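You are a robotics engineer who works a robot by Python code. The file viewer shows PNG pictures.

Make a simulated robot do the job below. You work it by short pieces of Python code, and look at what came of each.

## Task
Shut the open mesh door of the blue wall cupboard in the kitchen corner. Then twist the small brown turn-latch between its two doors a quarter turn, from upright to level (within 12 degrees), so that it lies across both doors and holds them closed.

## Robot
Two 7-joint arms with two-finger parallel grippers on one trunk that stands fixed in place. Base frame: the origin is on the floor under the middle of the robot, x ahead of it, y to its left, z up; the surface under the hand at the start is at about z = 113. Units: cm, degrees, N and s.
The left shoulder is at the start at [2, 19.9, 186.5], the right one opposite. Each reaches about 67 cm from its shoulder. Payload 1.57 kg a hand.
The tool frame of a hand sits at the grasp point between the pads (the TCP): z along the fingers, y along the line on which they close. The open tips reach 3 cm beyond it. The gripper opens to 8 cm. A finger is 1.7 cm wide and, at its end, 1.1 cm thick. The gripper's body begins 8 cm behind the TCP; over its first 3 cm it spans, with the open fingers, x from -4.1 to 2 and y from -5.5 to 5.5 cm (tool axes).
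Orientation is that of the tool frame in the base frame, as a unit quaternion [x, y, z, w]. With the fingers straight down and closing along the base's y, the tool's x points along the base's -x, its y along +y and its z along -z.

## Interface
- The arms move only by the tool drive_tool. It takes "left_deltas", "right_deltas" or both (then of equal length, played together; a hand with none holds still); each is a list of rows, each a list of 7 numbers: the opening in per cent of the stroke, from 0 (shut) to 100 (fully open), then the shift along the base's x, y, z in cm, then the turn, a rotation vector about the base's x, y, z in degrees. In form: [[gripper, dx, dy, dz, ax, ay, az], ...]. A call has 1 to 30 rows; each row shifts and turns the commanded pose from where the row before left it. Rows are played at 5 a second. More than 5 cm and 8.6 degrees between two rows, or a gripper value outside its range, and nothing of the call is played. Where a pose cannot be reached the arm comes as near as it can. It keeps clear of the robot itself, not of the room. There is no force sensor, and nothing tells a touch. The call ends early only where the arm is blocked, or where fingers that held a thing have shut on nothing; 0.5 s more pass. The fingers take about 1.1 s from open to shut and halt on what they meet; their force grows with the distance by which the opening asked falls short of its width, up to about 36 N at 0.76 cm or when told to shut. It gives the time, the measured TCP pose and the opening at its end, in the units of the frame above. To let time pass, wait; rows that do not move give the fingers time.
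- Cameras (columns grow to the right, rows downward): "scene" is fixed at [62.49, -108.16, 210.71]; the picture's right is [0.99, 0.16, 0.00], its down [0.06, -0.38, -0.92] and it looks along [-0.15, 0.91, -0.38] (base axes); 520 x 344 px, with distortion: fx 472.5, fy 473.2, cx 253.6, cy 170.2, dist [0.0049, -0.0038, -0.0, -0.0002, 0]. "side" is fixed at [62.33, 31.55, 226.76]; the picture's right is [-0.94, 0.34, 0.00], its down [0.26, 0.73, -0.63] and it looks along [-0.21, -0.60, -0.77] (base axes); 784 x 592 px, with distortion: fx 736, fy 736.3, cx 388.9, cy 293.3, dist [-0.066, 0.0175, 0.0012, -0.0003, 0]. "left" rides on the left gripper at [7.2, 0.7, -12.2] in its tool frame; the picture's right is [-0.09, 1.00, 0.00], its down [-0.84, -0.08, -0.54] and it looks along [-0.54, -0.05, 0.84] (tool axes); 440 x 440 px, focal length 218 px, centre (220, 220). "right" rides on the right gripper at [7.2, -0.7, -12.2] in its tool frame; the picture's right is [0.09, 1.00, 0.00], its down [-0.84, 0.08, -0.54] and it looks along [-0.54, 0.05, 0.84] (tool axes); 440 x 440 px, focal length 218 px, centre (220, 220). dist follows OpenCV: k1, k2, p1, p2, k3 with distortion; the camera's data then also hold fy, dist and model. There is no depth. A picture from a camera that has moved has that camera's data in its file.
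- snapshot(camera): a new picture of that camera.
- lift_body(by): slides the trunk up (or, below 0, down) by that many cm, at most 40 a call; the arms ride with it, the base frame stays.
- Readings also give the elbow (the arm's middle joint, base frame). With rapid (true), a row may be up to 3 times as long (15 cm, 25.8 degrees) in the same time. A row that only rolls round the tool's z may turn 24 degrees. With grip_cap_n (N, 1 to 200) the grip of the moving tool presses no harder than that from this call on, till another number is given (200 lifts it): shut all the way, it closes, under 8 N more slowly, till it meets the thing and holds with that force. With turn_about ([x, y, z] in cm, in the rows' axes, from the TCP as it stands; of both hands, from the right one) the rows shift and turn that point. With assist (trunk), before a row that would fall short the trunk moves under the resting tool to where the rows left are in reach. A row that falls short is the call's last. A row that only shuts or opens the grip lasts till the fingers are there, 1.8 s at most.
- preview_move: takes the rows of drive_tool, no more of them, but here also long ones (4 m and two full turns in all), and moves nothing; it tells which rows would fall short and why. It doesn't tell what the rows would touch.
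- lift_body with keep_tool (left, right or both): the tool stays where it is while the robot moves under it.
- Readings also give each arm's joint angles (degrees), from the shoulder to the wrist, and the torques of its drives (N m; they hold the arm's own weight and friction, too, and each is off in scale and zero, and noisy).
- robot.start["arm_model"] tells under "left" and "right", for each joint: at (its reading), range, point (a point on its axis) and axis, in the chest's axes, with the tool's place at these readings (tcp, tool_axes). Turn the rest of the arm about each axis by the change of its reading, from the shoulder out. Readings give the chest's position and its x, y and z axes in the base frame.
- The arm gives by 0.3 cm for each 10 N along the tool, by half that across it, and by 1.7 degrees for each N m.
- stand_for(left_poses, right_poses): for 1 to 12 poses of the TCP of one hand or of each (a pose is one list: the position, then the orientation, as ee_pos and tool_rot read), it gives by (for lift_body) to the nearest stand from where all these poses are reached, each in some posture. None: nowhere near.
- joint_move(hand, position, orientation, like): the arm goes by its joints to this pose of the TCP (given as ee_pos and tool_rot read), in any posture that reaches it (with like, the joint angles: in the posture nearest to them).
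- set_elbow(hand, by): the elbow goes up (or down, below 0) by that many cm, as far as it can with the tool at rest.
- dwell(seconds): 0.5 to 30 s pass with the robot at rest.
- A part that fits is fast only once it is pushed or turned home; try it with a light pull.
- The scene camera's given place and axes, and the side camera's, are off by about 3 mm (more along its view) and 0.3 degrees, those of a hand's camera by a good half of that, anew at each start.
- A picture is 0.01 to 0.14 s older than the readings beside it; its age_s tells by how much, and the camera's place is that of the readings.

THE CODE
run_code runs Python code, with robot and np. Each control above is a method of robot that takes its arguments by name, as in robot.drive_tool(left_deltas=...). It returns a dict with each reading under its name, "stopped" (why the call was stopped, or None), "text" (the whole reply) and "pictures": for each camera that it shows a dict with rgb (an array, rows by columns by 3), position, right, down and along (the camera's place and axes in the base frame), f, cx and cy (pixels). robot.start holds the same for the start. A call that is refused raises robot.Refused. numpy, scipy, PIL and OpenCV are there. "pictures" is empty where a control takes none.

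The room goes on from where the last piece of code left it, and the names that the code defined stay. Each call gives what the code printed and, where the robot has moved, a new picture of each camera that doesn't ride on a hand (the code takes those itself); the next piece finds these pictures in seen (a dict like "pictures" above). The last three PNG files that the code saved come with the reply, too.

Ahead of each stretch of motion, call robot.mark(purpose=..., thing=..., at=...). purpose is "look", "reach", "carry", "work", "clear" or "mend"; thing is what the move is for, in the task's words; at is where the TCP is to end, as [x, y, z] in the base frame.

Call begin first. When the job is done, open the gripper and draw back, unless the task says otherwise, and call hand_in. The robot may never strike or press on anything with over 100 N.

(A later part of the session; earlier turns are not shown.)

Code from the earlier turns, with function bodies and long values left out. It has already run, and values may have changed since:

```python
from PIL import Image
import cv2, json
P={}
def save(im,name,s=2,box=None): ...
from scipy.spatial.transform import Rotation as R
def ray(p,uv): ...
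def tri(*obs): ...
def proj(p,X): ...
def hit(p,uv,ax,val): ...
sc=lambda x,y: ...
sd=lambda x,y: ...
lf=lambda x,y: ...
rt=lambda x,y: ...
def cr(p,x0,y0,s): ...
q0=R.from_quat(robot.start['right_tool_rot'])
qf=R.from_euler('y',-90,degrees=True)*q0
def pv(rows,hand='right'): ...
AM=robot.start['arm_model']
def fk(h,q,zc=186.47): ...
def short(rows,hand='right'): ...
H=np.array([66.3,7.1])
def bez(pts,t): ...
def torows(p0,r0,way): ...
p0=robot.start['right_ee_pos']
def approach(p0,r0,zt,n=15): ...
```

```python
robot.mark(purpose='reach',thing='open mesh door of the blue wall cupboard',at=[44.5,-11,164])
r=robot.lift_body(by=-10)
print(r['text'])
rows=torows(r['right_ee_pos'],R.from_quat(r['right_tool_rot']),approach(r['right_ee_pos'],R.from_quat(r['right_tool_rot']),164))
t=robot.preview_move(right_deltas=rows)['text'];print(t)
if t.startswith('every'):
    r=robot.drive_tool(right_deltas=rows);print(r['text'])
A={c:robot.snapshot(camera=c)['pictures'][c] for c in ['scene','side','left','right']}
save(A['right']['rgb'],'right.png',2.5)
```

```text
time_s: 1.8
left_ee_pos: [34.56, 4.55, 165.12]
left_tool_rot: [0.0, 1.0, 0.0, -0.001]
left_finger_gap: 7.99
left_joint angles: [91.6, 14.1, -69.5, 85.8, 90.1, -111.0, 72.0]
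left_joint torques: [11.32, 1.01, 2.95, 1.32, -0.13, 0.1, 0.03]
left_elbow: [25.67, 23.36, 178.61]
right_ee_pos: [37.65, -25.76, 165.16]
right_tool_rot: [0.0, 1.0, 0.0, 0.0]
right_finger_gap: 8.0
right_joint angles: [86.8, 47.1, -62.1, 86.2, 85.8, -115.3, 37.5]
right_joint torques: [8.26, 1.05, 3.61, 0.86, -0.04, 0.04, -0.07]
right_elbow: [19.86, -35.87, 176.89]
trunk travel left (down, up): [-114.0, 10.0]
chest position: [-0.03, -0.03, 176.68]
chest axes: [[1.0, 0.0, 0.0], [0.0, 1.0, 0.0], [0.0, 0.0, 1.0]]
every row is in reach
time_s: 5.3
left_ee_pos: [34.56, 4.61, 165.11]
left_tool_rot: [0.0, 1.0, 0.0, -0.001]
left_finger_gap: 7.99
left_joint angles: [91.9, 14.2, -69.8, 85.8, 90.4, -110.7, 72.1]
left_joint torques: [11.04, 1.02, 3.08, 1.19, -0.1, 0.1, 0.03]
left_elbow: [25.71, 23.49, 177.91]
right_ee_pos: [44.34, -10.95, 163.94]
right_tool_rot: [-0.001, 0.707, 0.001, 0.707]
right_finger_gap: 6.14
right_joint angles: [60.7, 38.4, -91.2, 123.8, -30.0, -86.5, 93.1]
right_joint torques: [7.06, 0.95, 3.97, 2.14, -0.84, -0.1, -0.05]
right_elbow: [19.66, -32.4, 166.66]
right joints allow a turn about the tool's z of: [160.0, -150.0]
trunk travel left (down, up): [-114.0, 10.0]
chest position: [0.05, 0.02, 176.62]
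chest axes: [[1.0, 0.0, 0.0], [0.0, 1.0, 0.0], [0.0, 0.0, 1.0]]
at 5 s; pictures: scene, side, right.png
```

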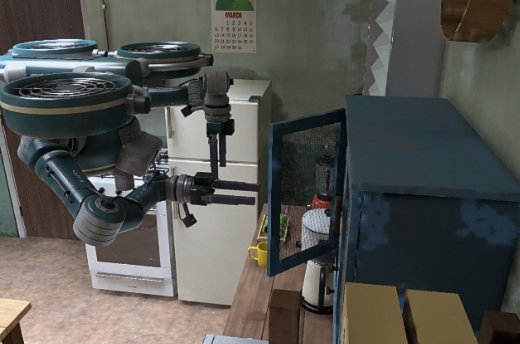

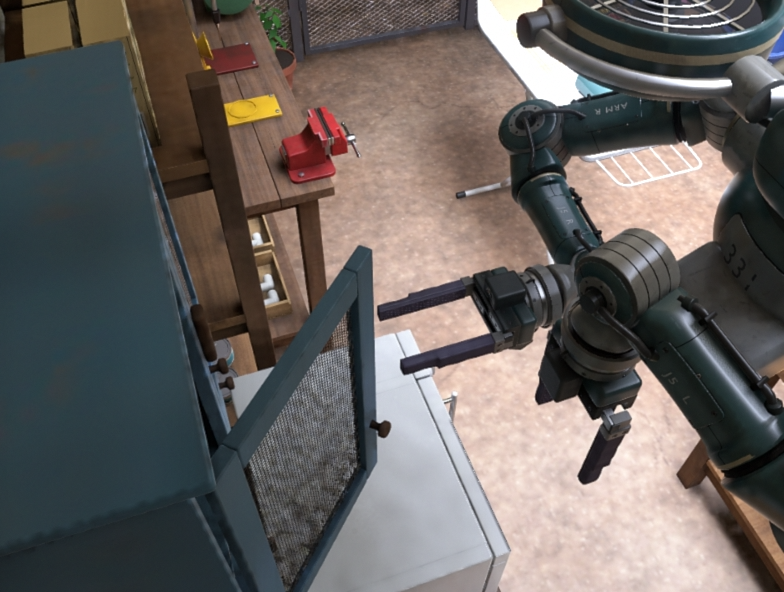

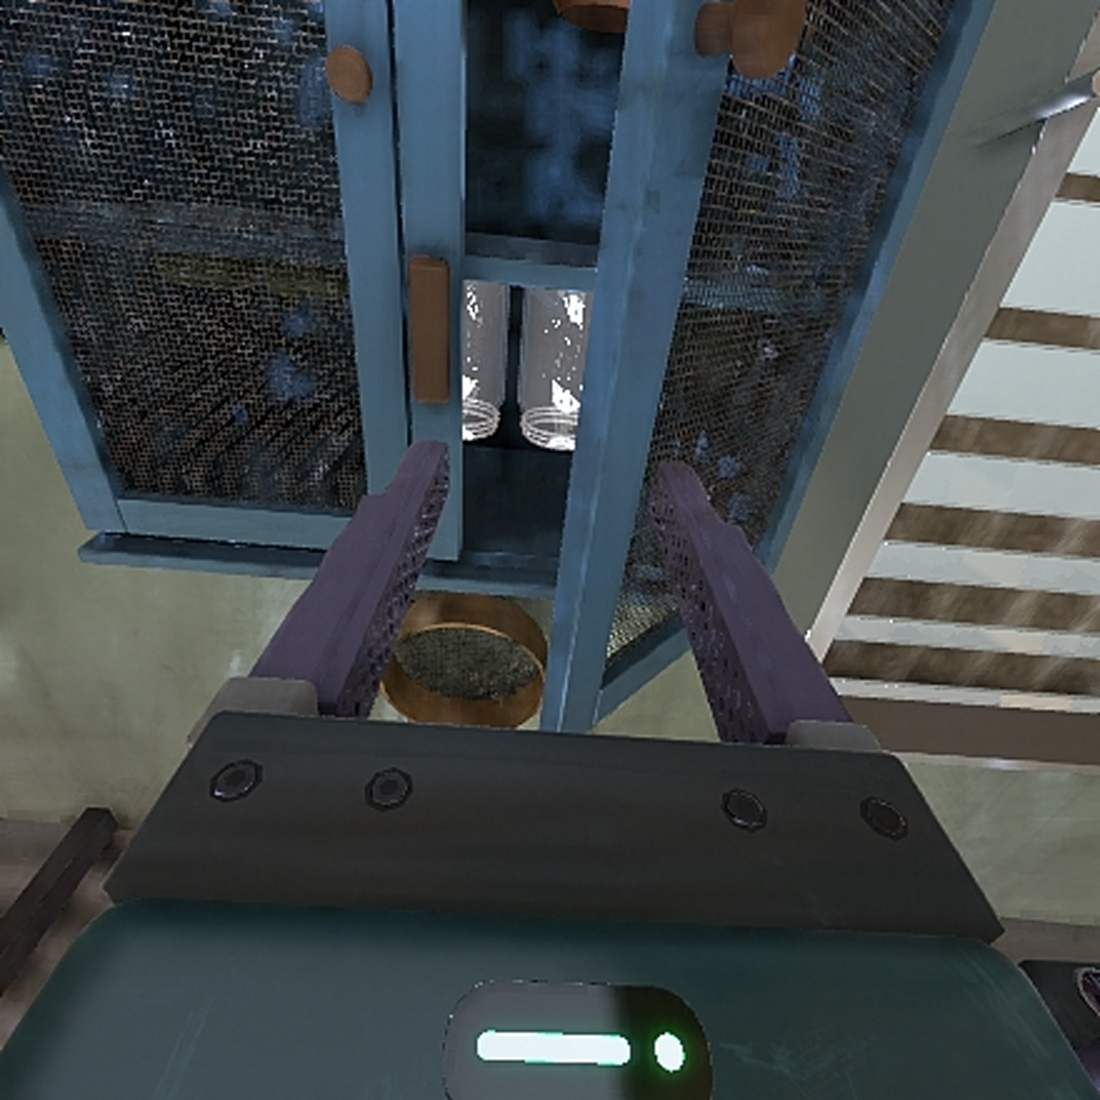

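```python
ra=cr(A['right'],0,0,2.5)
for n,q in dict(bl=(409,257),br=(446,259),tl=(416,401),tr=(447,403)).items(): print('latch',n,hit(*ra(*q),0,64.9))
for n,q in dict(gap=(403,250),gap2=(409,430),edge=(464,250),edge2=(461,430),stile=(346,250)).items(): print(n,hit(*ra(*q),0,66.3))
print('knob',hit(*ra(348,73),0,64.1))
def mk(p,pts,box,s):
    im=cv2.resize(p['rgb'][box[1]:box[3],box[0]:box[2]],None,fx=s,fy=s,interpolation=cv2.INTER_CUBIC)
    im=(255*(im/255.)**0.65).astype(np.uint8)
    if len(pts):
      for u,v in proj(p,np.array(pts,float)):
        cv2.circle(im,(int(round((u-box[0]+.5)*s-.5)),int(round((v-box[1]+.5)*s-.5))),2,(255,0,0),-1)
    return im
def tips(r):
    p=np.array(r['right_ee_pos']);M=R.from_quat(r['right_tool_rot']);g=r['right_finger_gap']/2
    return [p+M.apply([a,s*(g+b),3]) for a in(-.85,.85) for s in(-1,1) for b in(0,1.1)]
Image.fromarray(mk(A['side'],tips(r),(350,285,450,385),9)).save('side.png')
Image.fromarray(mk(A['scene'],tips(r),(225,170,295,220),12)).save('scene.png')
Image.fromarray(mk(A['right'],tips(r),(140,90,300,220),6)).save('right.png')
```

```text
latch bl [ 64.9  -18.85 159.96]
latch br [ 64.9  -16.89 159.88]
latch tl [ 64.9  -18.79 167.72]
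latch tr [ 64.9  -16.91 167.67]
gap [ 66.3  -19.47 159.79]
gap2 [ 66.3  -19.63 170.16]
edge [ 66.3  -16.13 159.48]
edge2 [ 66.3  -16.25 169.84]
stile [ 66.3  -22.59 160.08]
knob [ 64.1  -21.04 152.83]
at 5 s; pictures: side.png, scene.png, right.png
```

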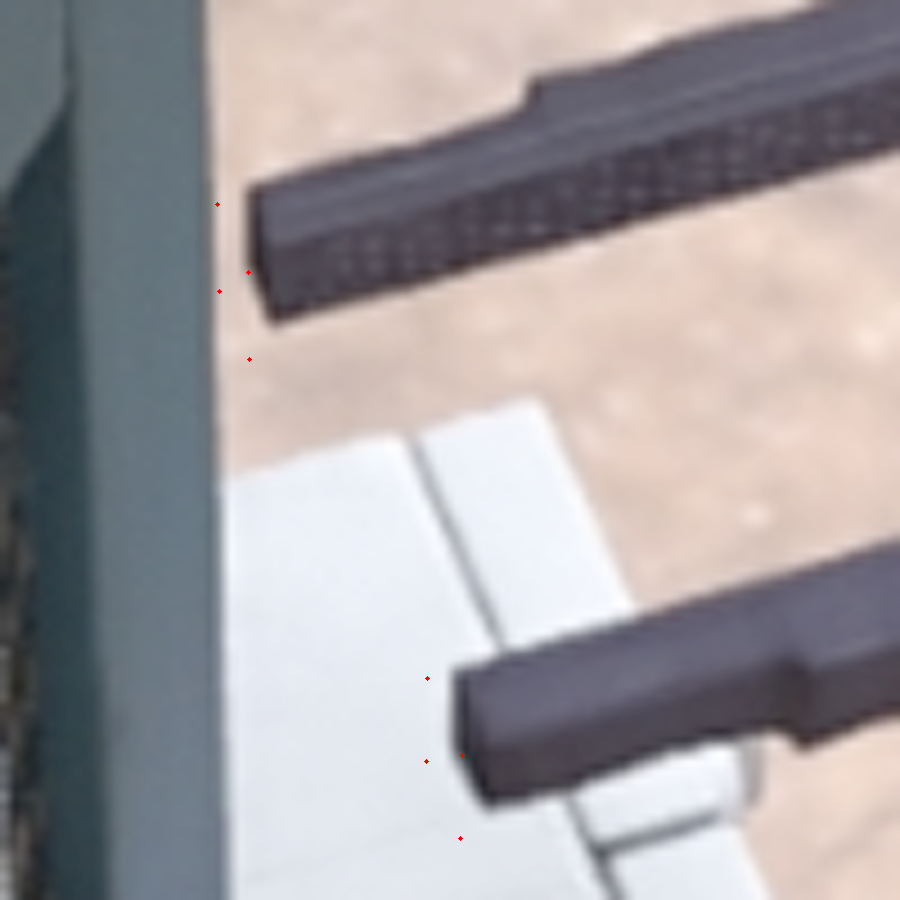

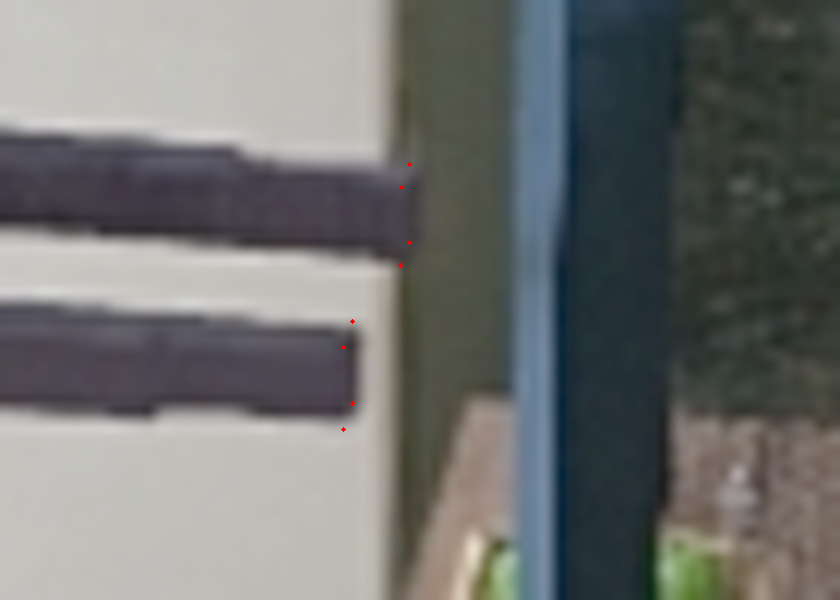

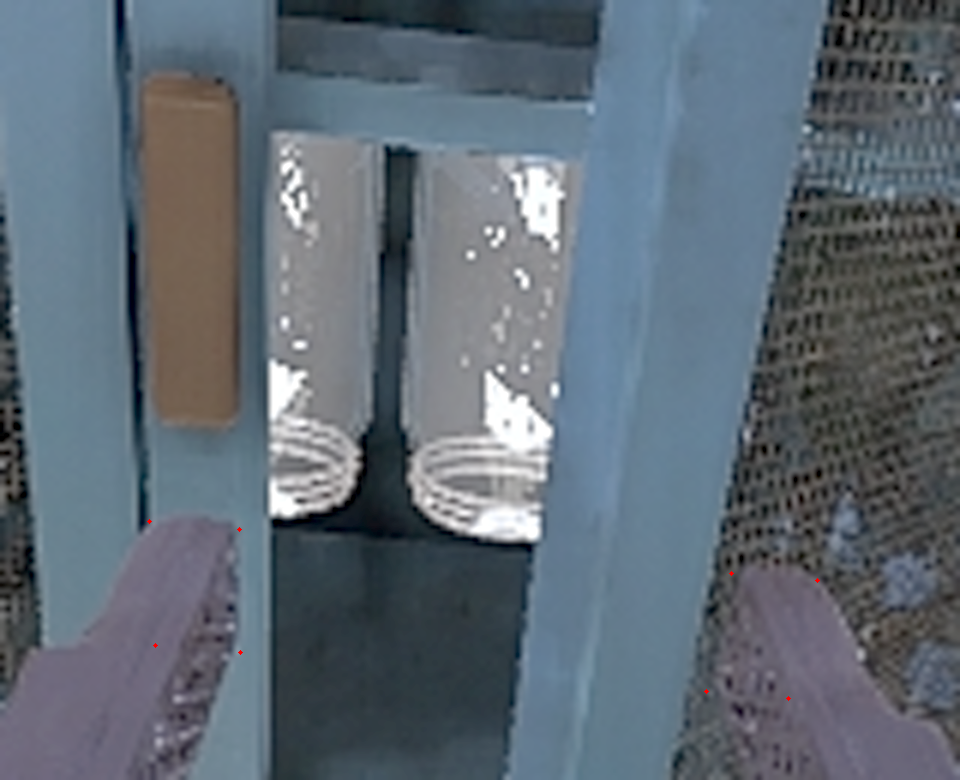

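```python
def fix(p,c):
    p=dict(p);d={'side':(3.1,-2.8),'scene':(.7,-.1),'right':(.6,-.5),'left':(0,0)}[c]
    p['cx']=p['cx']+d[0];p['cy']=p['cy']+d[1];return p
S,C,RA,R0=fix(P['side'],'side'),fix(P['scene'],'scene'),fix(A['right'],'right'),fix(P['right'],'right')
sd2=cr(S,170,285,8); sc2=cr(C,310,180,10); rt2=cr(R0,130,190,5); ra=cr(RA,140,90,6); sd1=cr(S,120,220,3); sc1=cr(C,230,80,5)
print('knob base',tri(sd2(320,677),sc2(278,886),rt2(493,417)))
print('knob head',tri(sd2(428,646),sc2(200,880),rt2(495,388),cr(RA,0,0,2.5)(349,73)))
print('latch top front',tri(sd2(256,187),sc2(265,163),ra(196,424)))
print('latch bot front',tri(sd2(370,575),sc2(238,520),ra(190,76)))
print('door top outer',tri(sc1(197,218),sd1(755,90)))
print('top corners',tri(sc1(581,78),sd1(287,785)),tri(sc1(610,520),(S,(122,42))))
for n,q in dict(o1=(755,90),o2=(708,157),o3=(352,692)).items(): print(n,hit(*sd1(*q),2,180.4))
Image.fromarray(mk(C,[[x,-17.9,z] for x in(64,65,66,67) for z in (160,164,168)],(320,188,360,240),20)).save('scene.png')
Image.fromarray(mk(S,[[x,-16.9,z] for x in(64,65,66,67) for z in (160,164,168)],(175,295,235,370),14)).save('side.png')
```

```text
knob base (array([ 66.49, -21.43, 152.88]), [0.09, 0.1, 0.06])
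knob head (array([ 64.85, -21.42, 152.8 ]), [0.12, 0.08, 0.06, 0.13])
latch top front (array([ 65.14, -18.07, 168.04]), [0.15, 0.12, 0.21])
latch bot front (array([ 65.16, -17.97, 159.8 ]), [0.05, 0.14, 0.14])
door top outer (array([ 49.7 ,  -9.12, 180.41]), [0.07, 0.07])
top corners (array([ 66.31,   8.73, 183.01]), [0.17, 0.17]) (array([ 66.23, -45.18, 183.04]), [0.16, 0.16])
o1 [ 49.63  -9.15 180.4 ]
o2 [ 51.67  -7.2  180.4 ]
o3 [ 64.47   5.59 180.4 ]
at 5 s; pictures: scene.png, side.png
```

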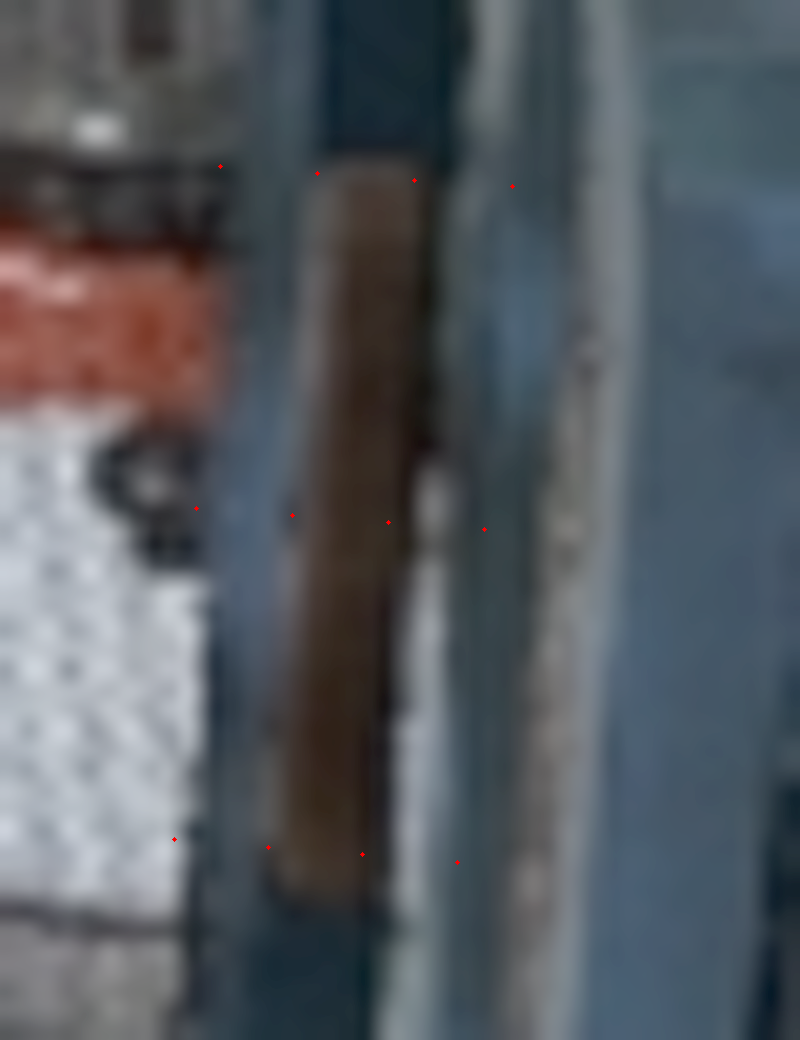

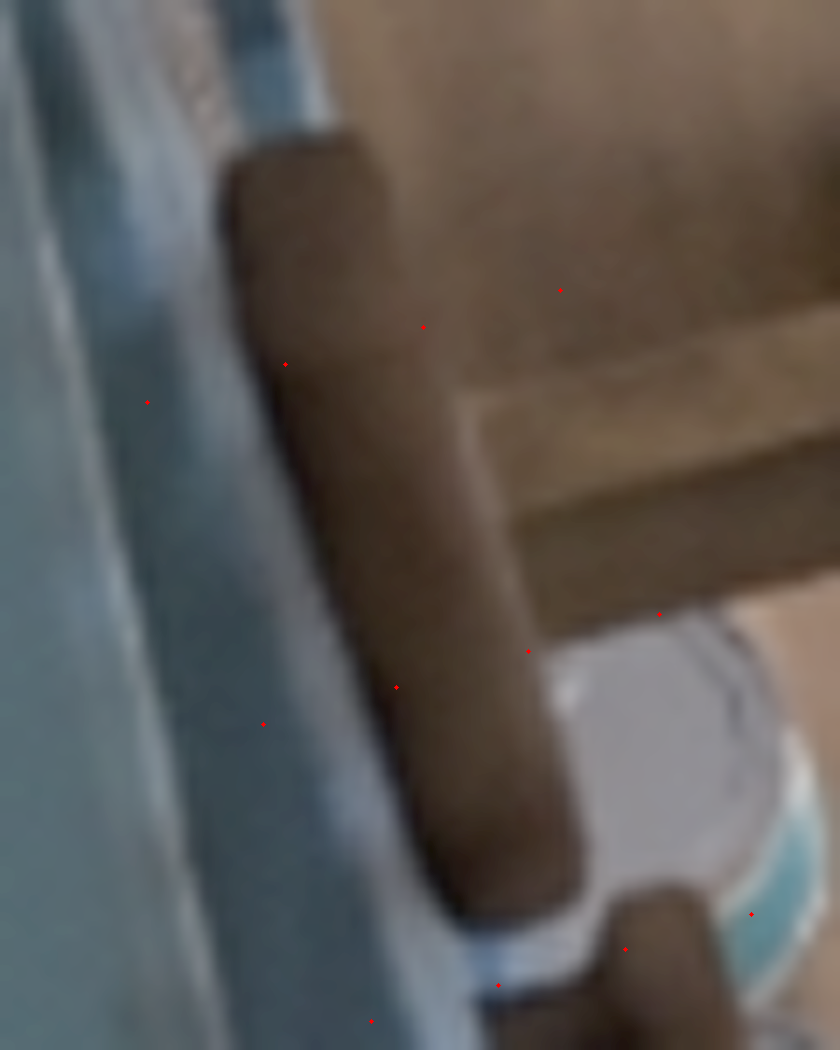

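```python
H=np.array([66.5,7.6]);Z=163.9
way=[(75,[45.3,-10.98,Z],qf),(75,[46.3,-11.02,Z],qf),(75,[47.2,-11.08,Z],qf)]
ths=[44.5,42.3,39.5,36,32,28,24,20,16,12.5,9.3,6.5,4.3,2.6,1.4,.6,0]
for th in ths:
    rad=22.6-.35*th/45
    c=H+rad*np.array([-np.sin(np.radians(th)),-np.cos(np.radians(th))])
    way.append((75,[c[0]-3,c[1]-3.05,Z],qf))
rows=torows([44.5,-11,164],qf,way);print(np.round(rows,2)[:,1:4].tolist())
t=robot.preview_move(right_deltas=rows)['text'];print(t)
if t.startswith('every'):
    robot.mark(purpose='work',thing='open mesh door of the blue wall cupboard',at=[63.5,-18.05,Z])
    r=robot.drive_tool(right_deltas=rows);print(r['text'])
B={c:fix(robot.snapshot(camera=c)['pictures'][c],c) for c in ['scene','side','left','right']}
save(B['right']['rgb'],'right.png',2.5)
Image.fromarray(mk(B['side'],[],(160,270,290,420),7)).save('side.png')
Image.fromarray(mk(B['scene'],[],(300,180,360,250),14)).save('scene.png')
```

```text
[[0.8, 0.02, -0.1], [1.0, -0.04, 0.0], [0.9, -0.06, 0.0], [0.7, -0.24, 0.0], [0.61, -0.6, 0.0], [0.81, -0.73, 0.0], [1.06, -0.86, 0.0], [1.28, -0.9, 0.0], [1.34, -0.81, 0.0], [1.39, -0.71, 0.0], [1.44, -0.62, 0.0], [1.48, -0.51, 0.0], [1.32, -0.36, 0.0], [1.23, -0.26, 0.0], [1.09, -0.17, 0.0], [0.86, -0.1, 0.0], [0.67, -0.05, 0.0], [0.47, -0.03, 0.0], [0.32, -0.01, 0.0], [0.24, -0.01, 0.0]]
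every row is in reach
time_s: 9.7
left_ee_pos: [34.56, 4.61, 165.09]
left_tool_rot: [0.0, 1.0, 0.0, -0.001]
left_finger_gap: 7.99
left_joint angles: [91.8, 14.2, -69.8, 85.8, 90.4, -110.7, 72.1]
left_joint torques: [11.73, 0.56, 3.16, 0.98, -0.01, 0.03, 0.01]
left_elbow: [25.71, 23.49, 177.91]
right_ee_pos: [63.27, -18.13, 163.79]
right_tool_rot: [-0.001, 0.708, 0.0, 0.706]
right_finger_gap: 6.14
right_joint angles: [70.1, 26.6, -84.9, 60.8, -30.2, -36.6, 110.3]
right_joint torques: [11.79, 0.66, 3.7, 1.05, -0.38, -0.31, -0.04]
right_elbow: [23.21, -28.35, 169.09]
right joints allow a turn about the tool's z of: [230.0, -320.0]
trunk travel left (down, up): [-114.0, 10.0]
chest position: [0.05, 0.02, 176.65]
chest axes: [[1.0, 0.0, 0.0], [0.0, 1.0, 0.0], [0.0, 0.0, 1.0]]
at 10 s; pictures: scene, side, right.png, side.png, scene.png
```

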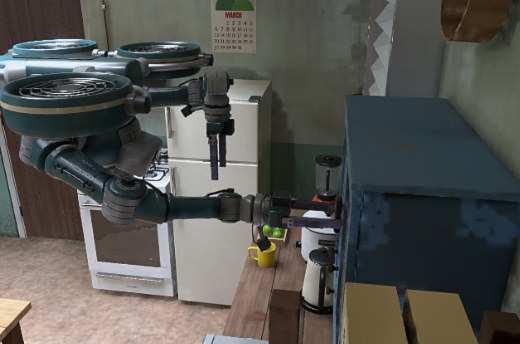

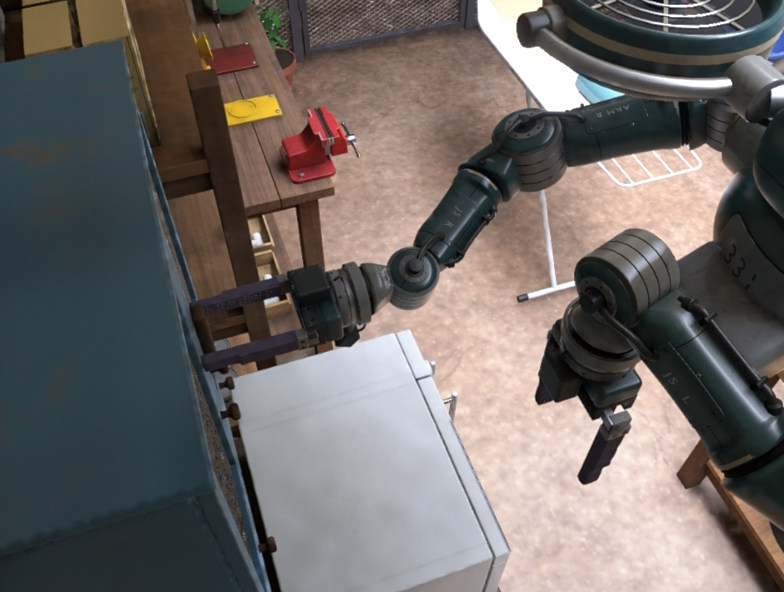

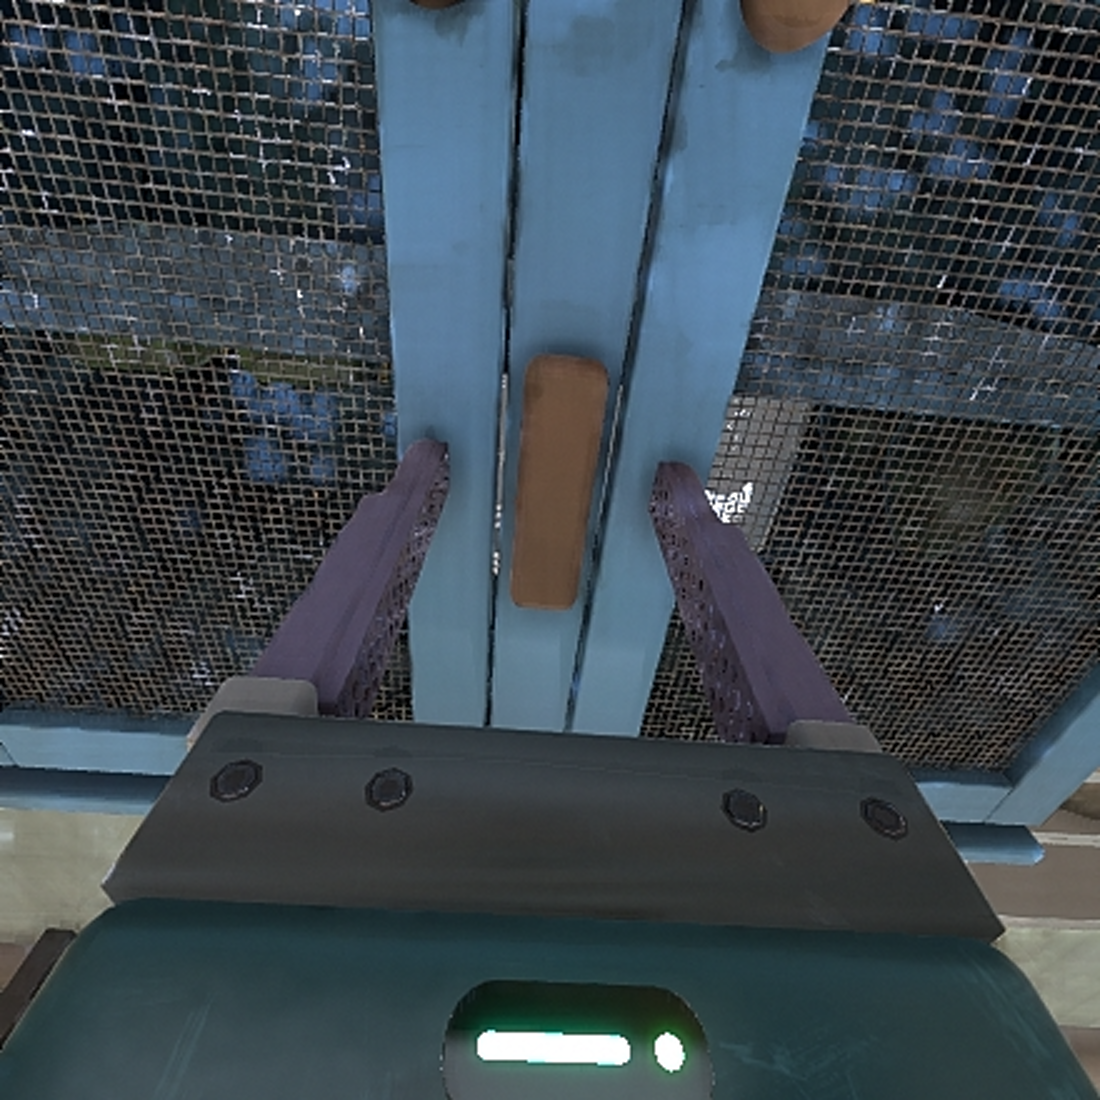

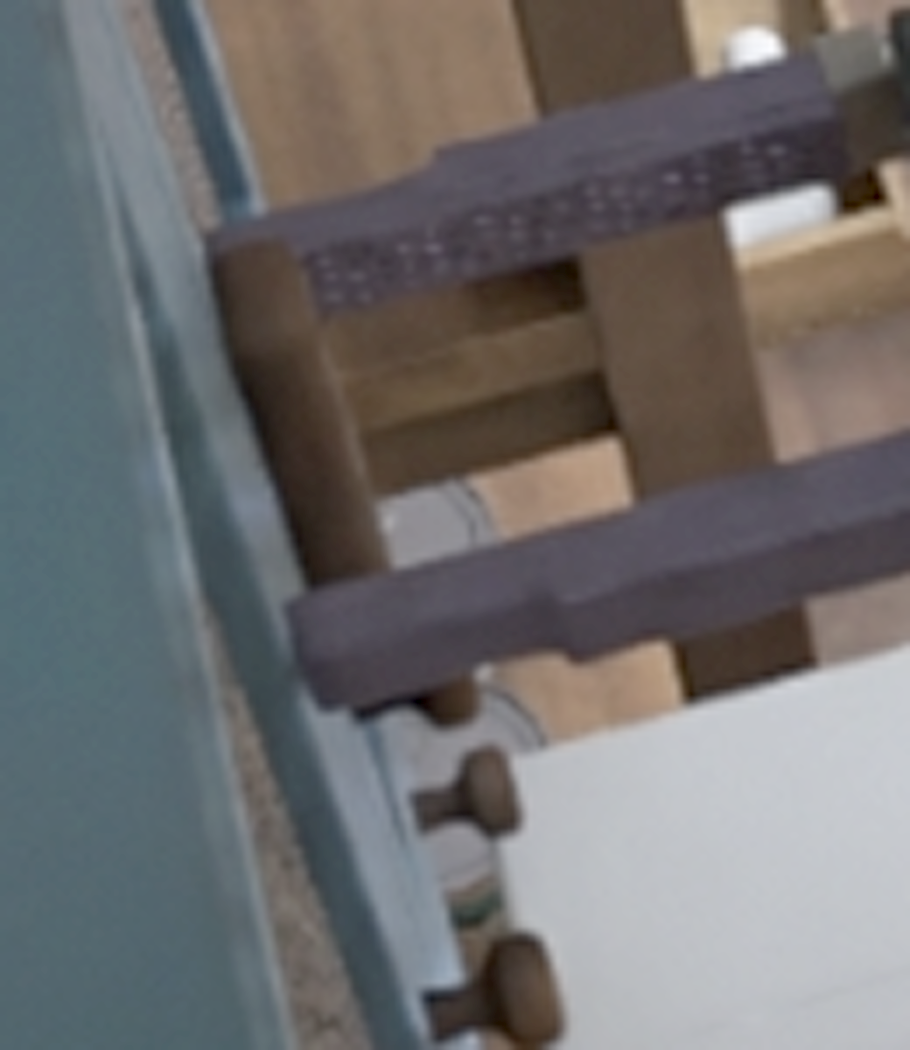

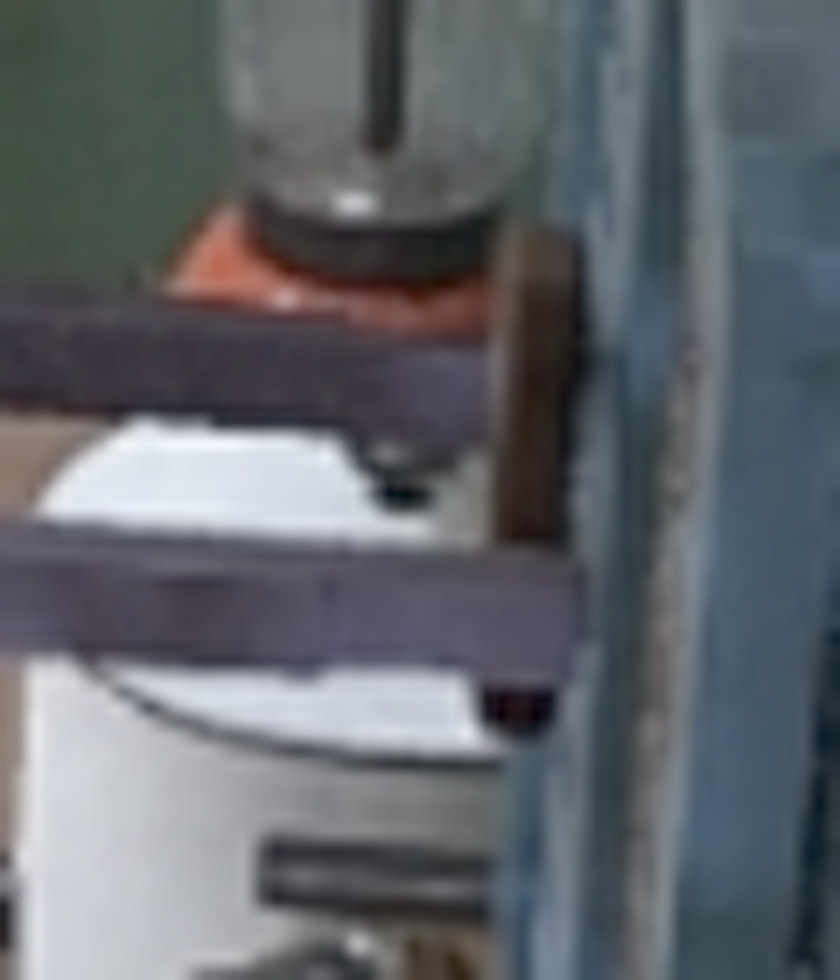

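```python
rb=cr(B['right'],0,0,2.5);sb=cr(B['side'],160,270,7)
for n,q in dict(b=(567,357),t=(544,608),lb=(525,372),rb=(607,380),lt=(512,592),rt=(578,597)).items(): print('latch',n,hit(*rb(*q),0,65.1))
print('L knob head',hit(*sb(523,990),2,152.8),'R',hit(*sd2(428,646),2,152.8))
print('L knob base',hit(*sb(426,1015),2,152.8),'R',hit(*sd2(318,677),2,152.8))
Image.fromarray(mk(B['scene'],[[x,y,152.8] for x in (64.2,66.5) for y in(-21.4,-14.7)],(315,235,355,300),16)).save('scene.png')
Image.fromarray(mk(B['side'],[[66.5,y,z] for y in(-19.8,-16.3) for z in (141,146,150,156,172,176,180)]+[[64.2,y,152.8] for y in(-21.4,-14.7)],(160,270,270,480),5)).save('side.png')
```

```text
latch b [ 65.1  -18.19 160.02]
latch t [ 65.1  -18.09 168.04]
latch lb [ 65.1  -19.21 160.48]
latch rb [ 65.1  -17.11 160.49]
latch lt [ 65.1  -19.17 167.47]
latch rt [ 65.1  -17.03 167.48]
L knob head [ 64.98 -14.89 152.8 ] R [ 64.93 -21.54 152.8 ]
L knob base [ 66.58 -14.96 152.8 ] R [ 66.61 -21.55 152.8 ]
at 10 s; pictures: scene.png, side.png
```

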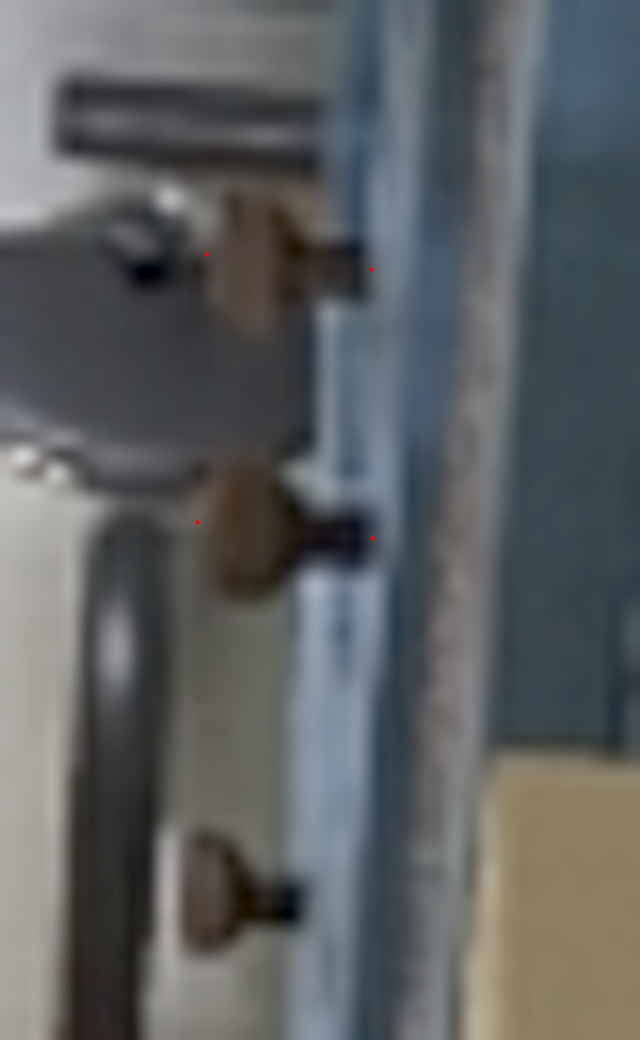

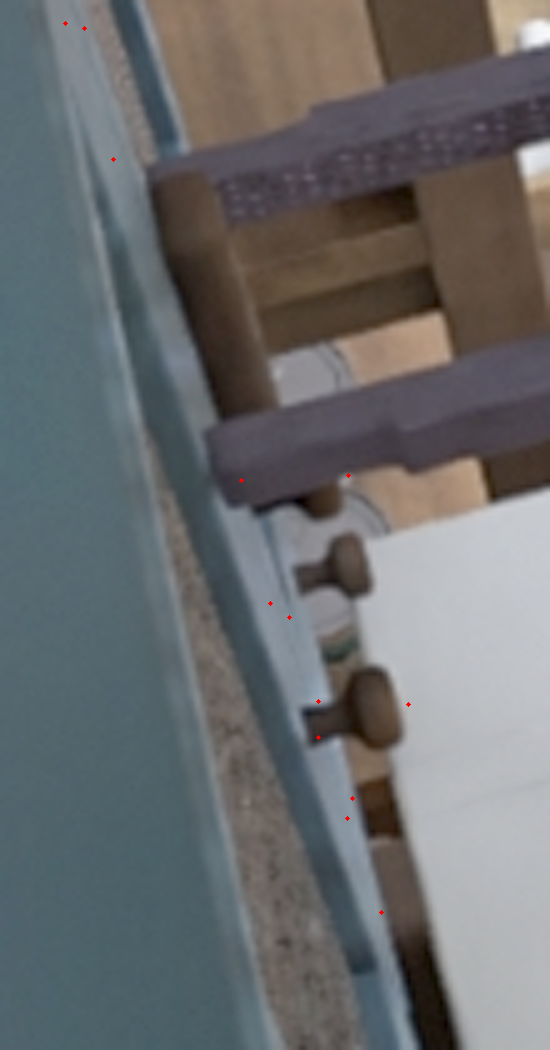

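```python
robot.mark(purpose='reach',thing='small brown turn-latch',at=[63.1,-18.13,164.0])
r=robot.drive_tool(right_deltas=[[68,-.3,0,.18,0,0,0],[0,0,0,0,0,0,0]],grip_cap_n=25);print(r['text'])
Cc={c:fix(robot.snapshot(camera=c)['pictures'][c],c) for c in ['scene','side','right']}
save(Cc['right']['rgb'],'right.png',2)
Image.fromarray(mk(Cc['side'],[],(160,270,290,420),7)).save('side.png')
for s in (90,-90): print(robot.preview_move(right_deltas=[[0,0,0,0,s,0,0]])['text'])
```

```text
time_s: 12.1
left_ee_pos: [34.56, 4.61, 165.09]
left_tool_rot: [0.0, 1.0, 0.0, -0.001]
left_finger_gap: 7.99
left_joint angles: [91.8, 14.2, -69.8, 85.8, 90.4, -110.7, 72.1]
left_joint torques: [11.77, 0.64, 3.21, 0.97, -0.02, 0.0, 0.01]
left_elbow: [25.71, 23.49, 177.91]
right_ee_pos: [62.96, -17.96, 164.05]
right_tool_rot: [0.0, 0.708, 0.0, 0.706]
right_finger_gap: 2.2
right_joint angles: [70.0, 27.5, -84.9, 62.9, -29.5, -37.4, 109.4]
right_joint torques: [11.55, 2.61, 4.11, -0.14, -0.19, -0.79, -0.11]
right_elbow: [23.03, -28.6, 169.31]
right joints allow a turn about the tool's z of: [230.0, -320.0]
trunk travel left (down, up): [-114.0, 10.0]
chest position: [0.05, 0.02, 176.65]
chest axes: [[1.0, 0.0, 0.0], [0.0, 1.0, 0.0001], [0.0, -0.0001, 1.0]]
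every row is in reach
every row is in reach
at 12 s; pictures: scene, side, right.png, side.png
```

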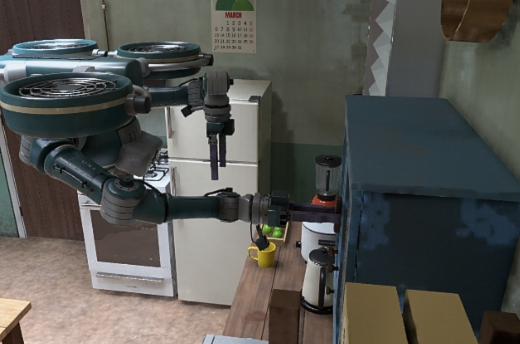

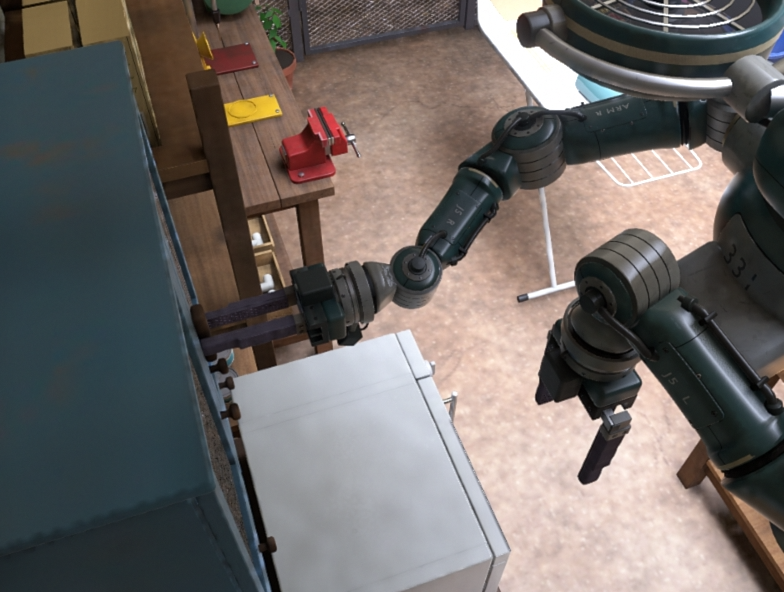

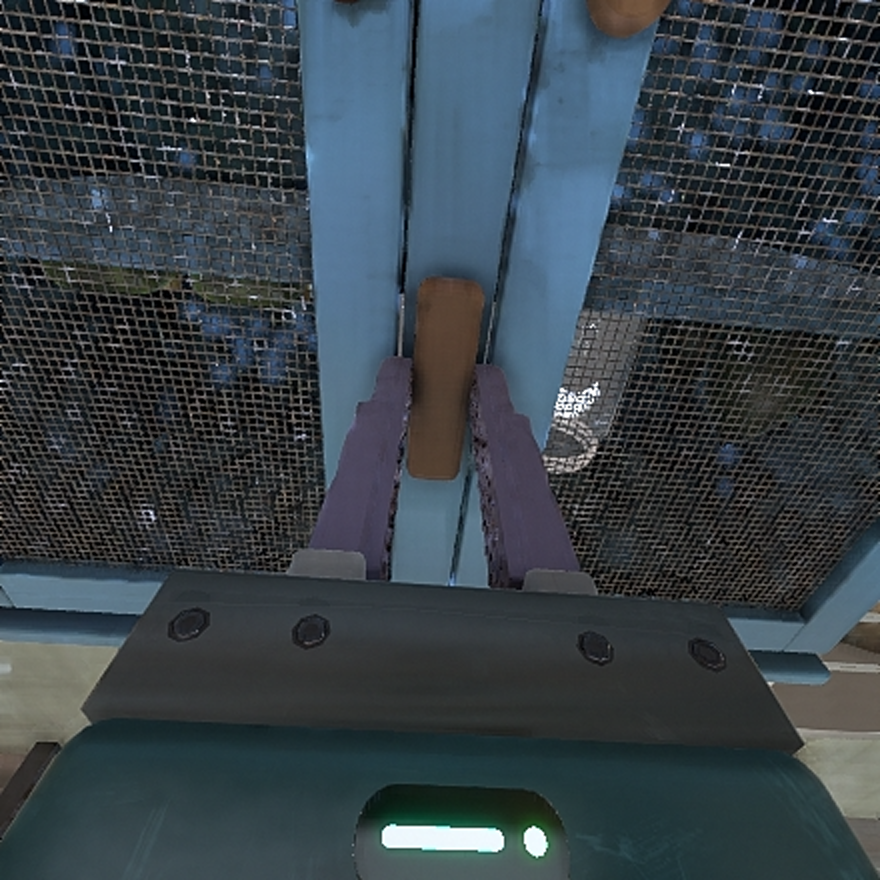

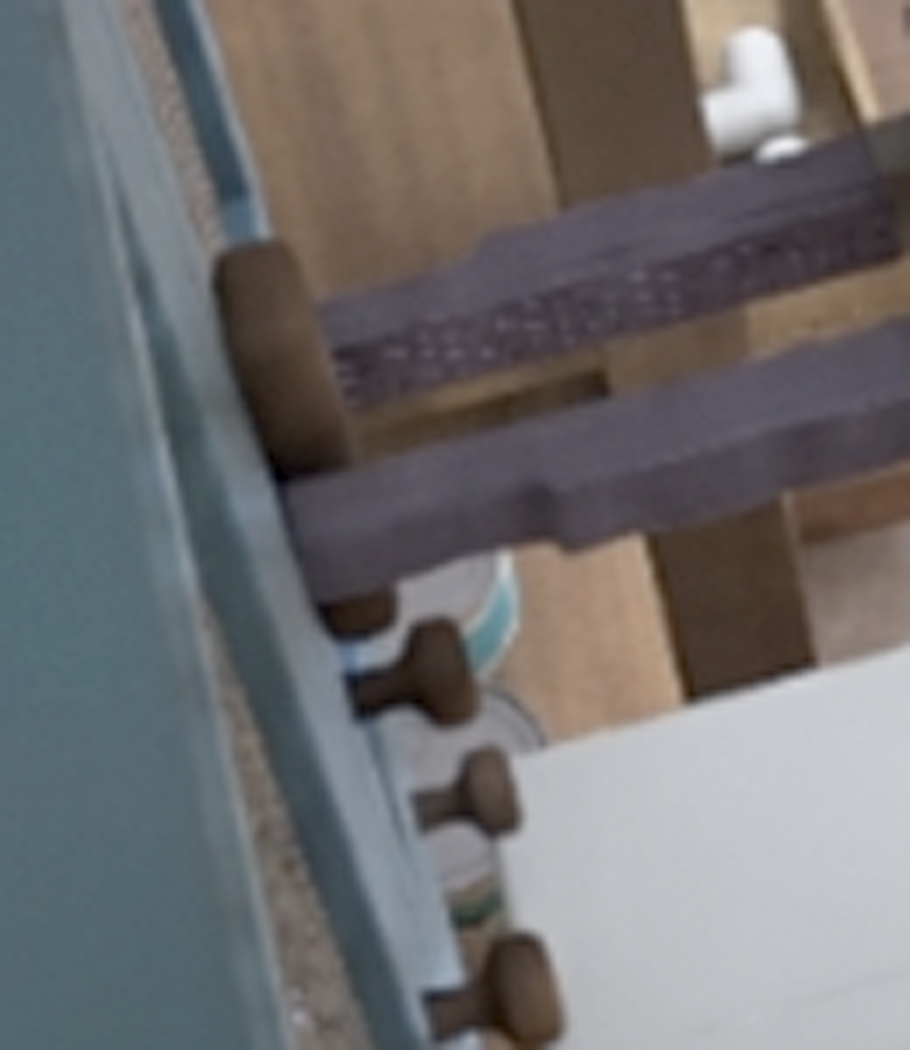

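```python
robot.mark(purpose='work',thing='small brown turn-latch',at=[63.0,-18.0,164.0])
def brief(r): print({k:r[k] for k in ('stopped','right_ee_pos','right_tool_rot','right_finger_gap','right_joint angles','right_joint torques')})
r=robot.drive_tool(right_deltas=[[0,0,.03,0,-a,0,0] for a in (6,8,8)]);brief(r)
if r['stopped'] is None and abs(r['right_joint torques'][6])<0.45 and r['right_finger_gap']<2.4:
    r=robot.drive_tool(right_deltas=[[0,0,0,0,-a,0,0] for a in (8,8,8,8,8,8,8,7,5)]);brief(r)
D={c:fix(robot.snapshot(camera=c)['pictures'][c],c) for c in ['scene','side','right']}
save(D['right']['rgb'],'right.png',2.5)
Image.fromarray(mk(D['side'],[],(160,270,290,420),7)).save('side.png')
```

```text
{'stopped': None, 'right_ee_pos': [62.96, -18.0, 164.05], 'right_tool_rot': [-0.136, 0.694, -0.134, 0.694], 'right_finger_gap': 2.2, 'right_joint angles': [74.4, 27.5, -93.8, 62.8, -27.7, -39.7, 93.5], 'right_joint torques': [11.83, 1.12, 3.62, 0.0, -0.27, -0.67, -0.11]}
{'stopped': None, 'right_ee_pos': [63.01, -18.12, 164.1], 'right_tool_rot': [0.499, -0.501, 0.501, -0.5], 'right_finger_gap': 2.2, 'right_joint angles': [86.6, 24.4, -118.6, 63.0, -20.7, -44.9, 41.7], 'right_joint torques': [11.43, -0.23, 3.59, -0.08, -0.45, -0.09, -0.29]}
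at 15 s; pictures: scene, side, right.png, side.png
```

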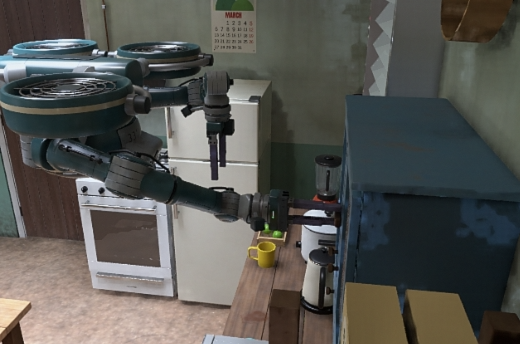

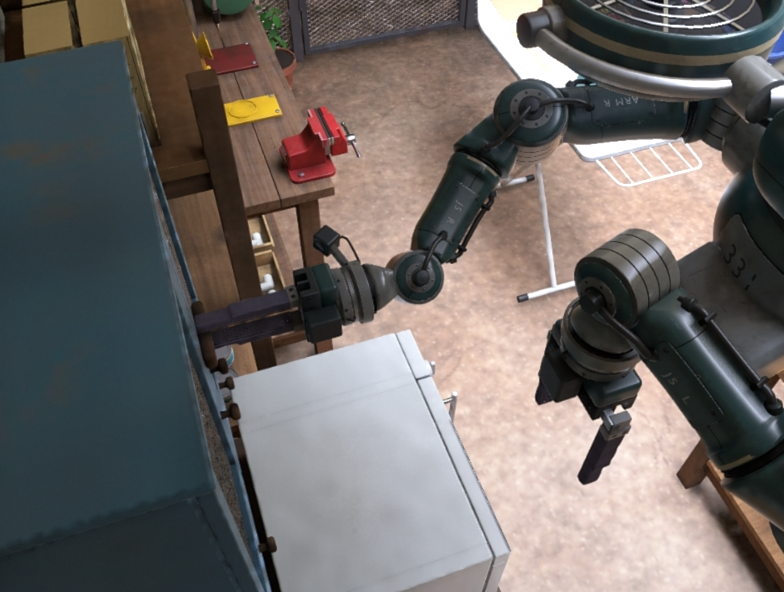

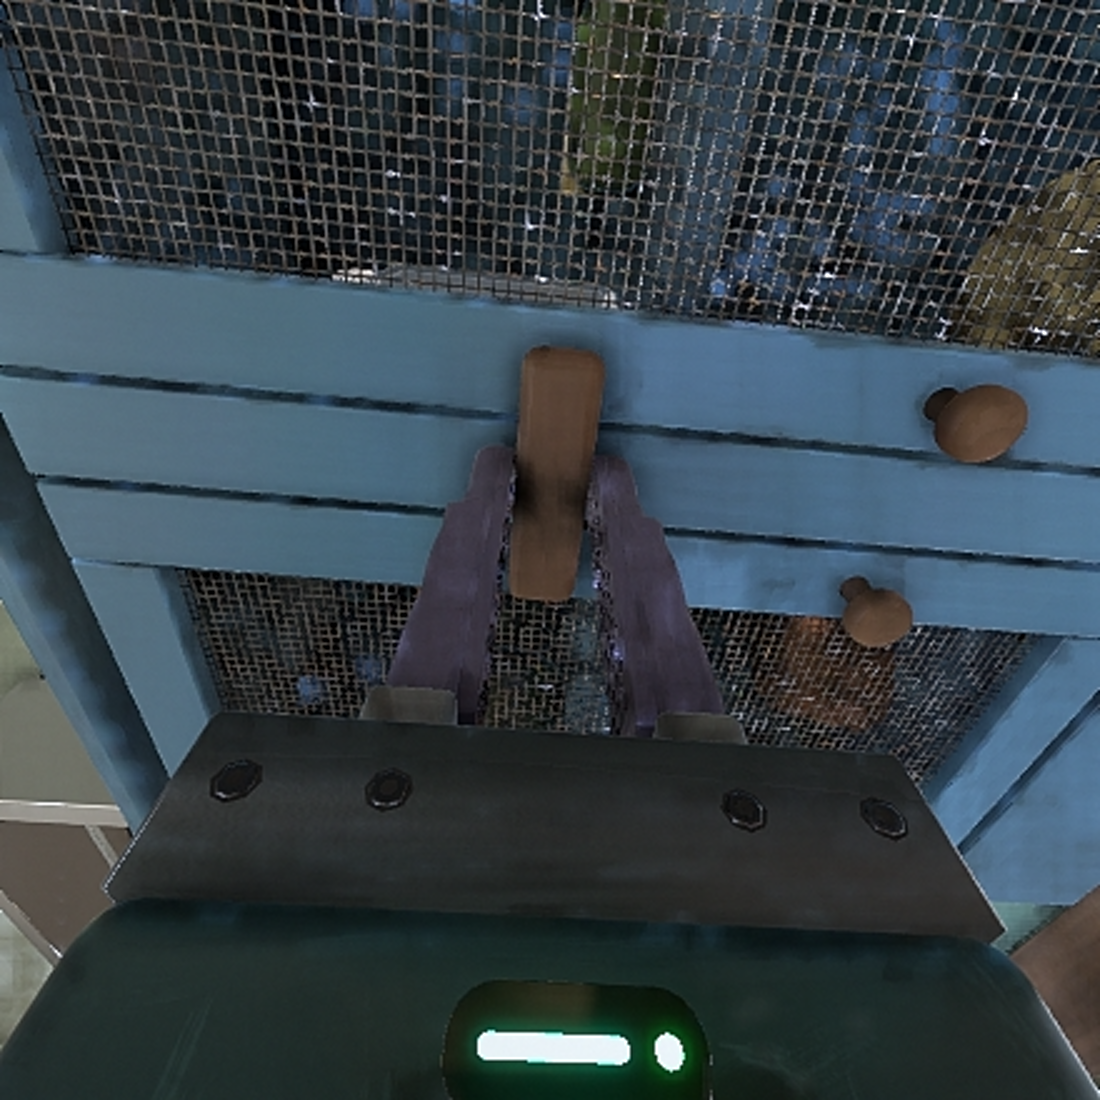

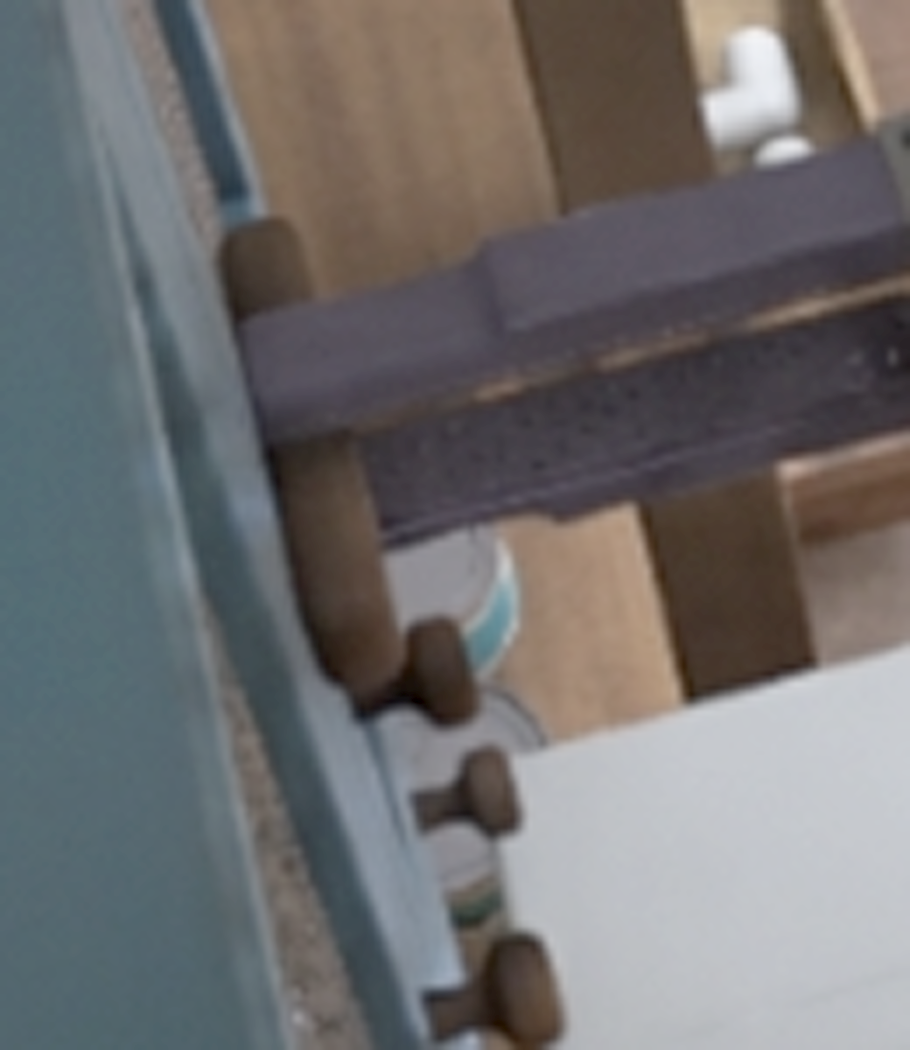

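```python
rows=[[60,0,0,0,0,0,0]]+[[g,-d,0,0,0,0,0] for g,d in ((70,1),(82,2.2),(94,3),(100,3),(100,2.5),(100,1.3))]
t=robot.preview_move(right_deltas=rows)['text'];print(t)
if t.startswith('every'):
    robot.mark(purpose='clear',thing='small brown turn-latch',at=[50,-18.1,164.1])
    r=robot.drive_tool(right_deltas=rows);brief(r)
E={c:fix(robot.snapshot(camera=c)['pictures'][c],c) for c in ['scene','side','right']}
save(E['right']['rgb'],'right.png',2.5)
im=E['right']['rgb'].astype(int);m=((im[...,0]>im[...,2]+15)&(im[...,0]>50)).astype(np.uint8)
n,lab=cv2.connectedComponents(cv2.morphologyEx(m,cv2.MORPH_OPEN,np.ones((3,3),np.uint8)))
u,v=proj(E['right'],np.array([65.1,-18.1,164.]))[0].round().astype(int)
if lab[v,u]:
    vs,us=np.nonzero(lab==lab[v,u]);X=np.array([hit(E['right'],(a,b),0,65.1) for a,b in zip(us,vs)])[:,1:]
    w,V=np.linalg.eigh(np.cov(X.T));print('tilt from level',np.degrees(np.arctan(V[1,1]/V[0,1])),'extent',X.min(0),X.max(0))
```

```text
every row is in reach
{'stopped': None, 'right_ee_pos': [50.15, -17.84, 163.91], 'right_tool_rot': [0.5, -0.501, 0.501, -0.498], 'right_finger_gap': 7.97, 'right_joint angles': [92.0, 43.4, -124.3, 112.5, -21.6, -74.7, 31.9], 'right_joint torques': [8.16, 0.05, 4.24, 0.06, -0.79, -0.57, -0.03]}
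tilt from level 0.3474423811821292 extent [-22.  163.2] [-14.17 165.34]
at 18 s; pictures: scene, side, right.png
```

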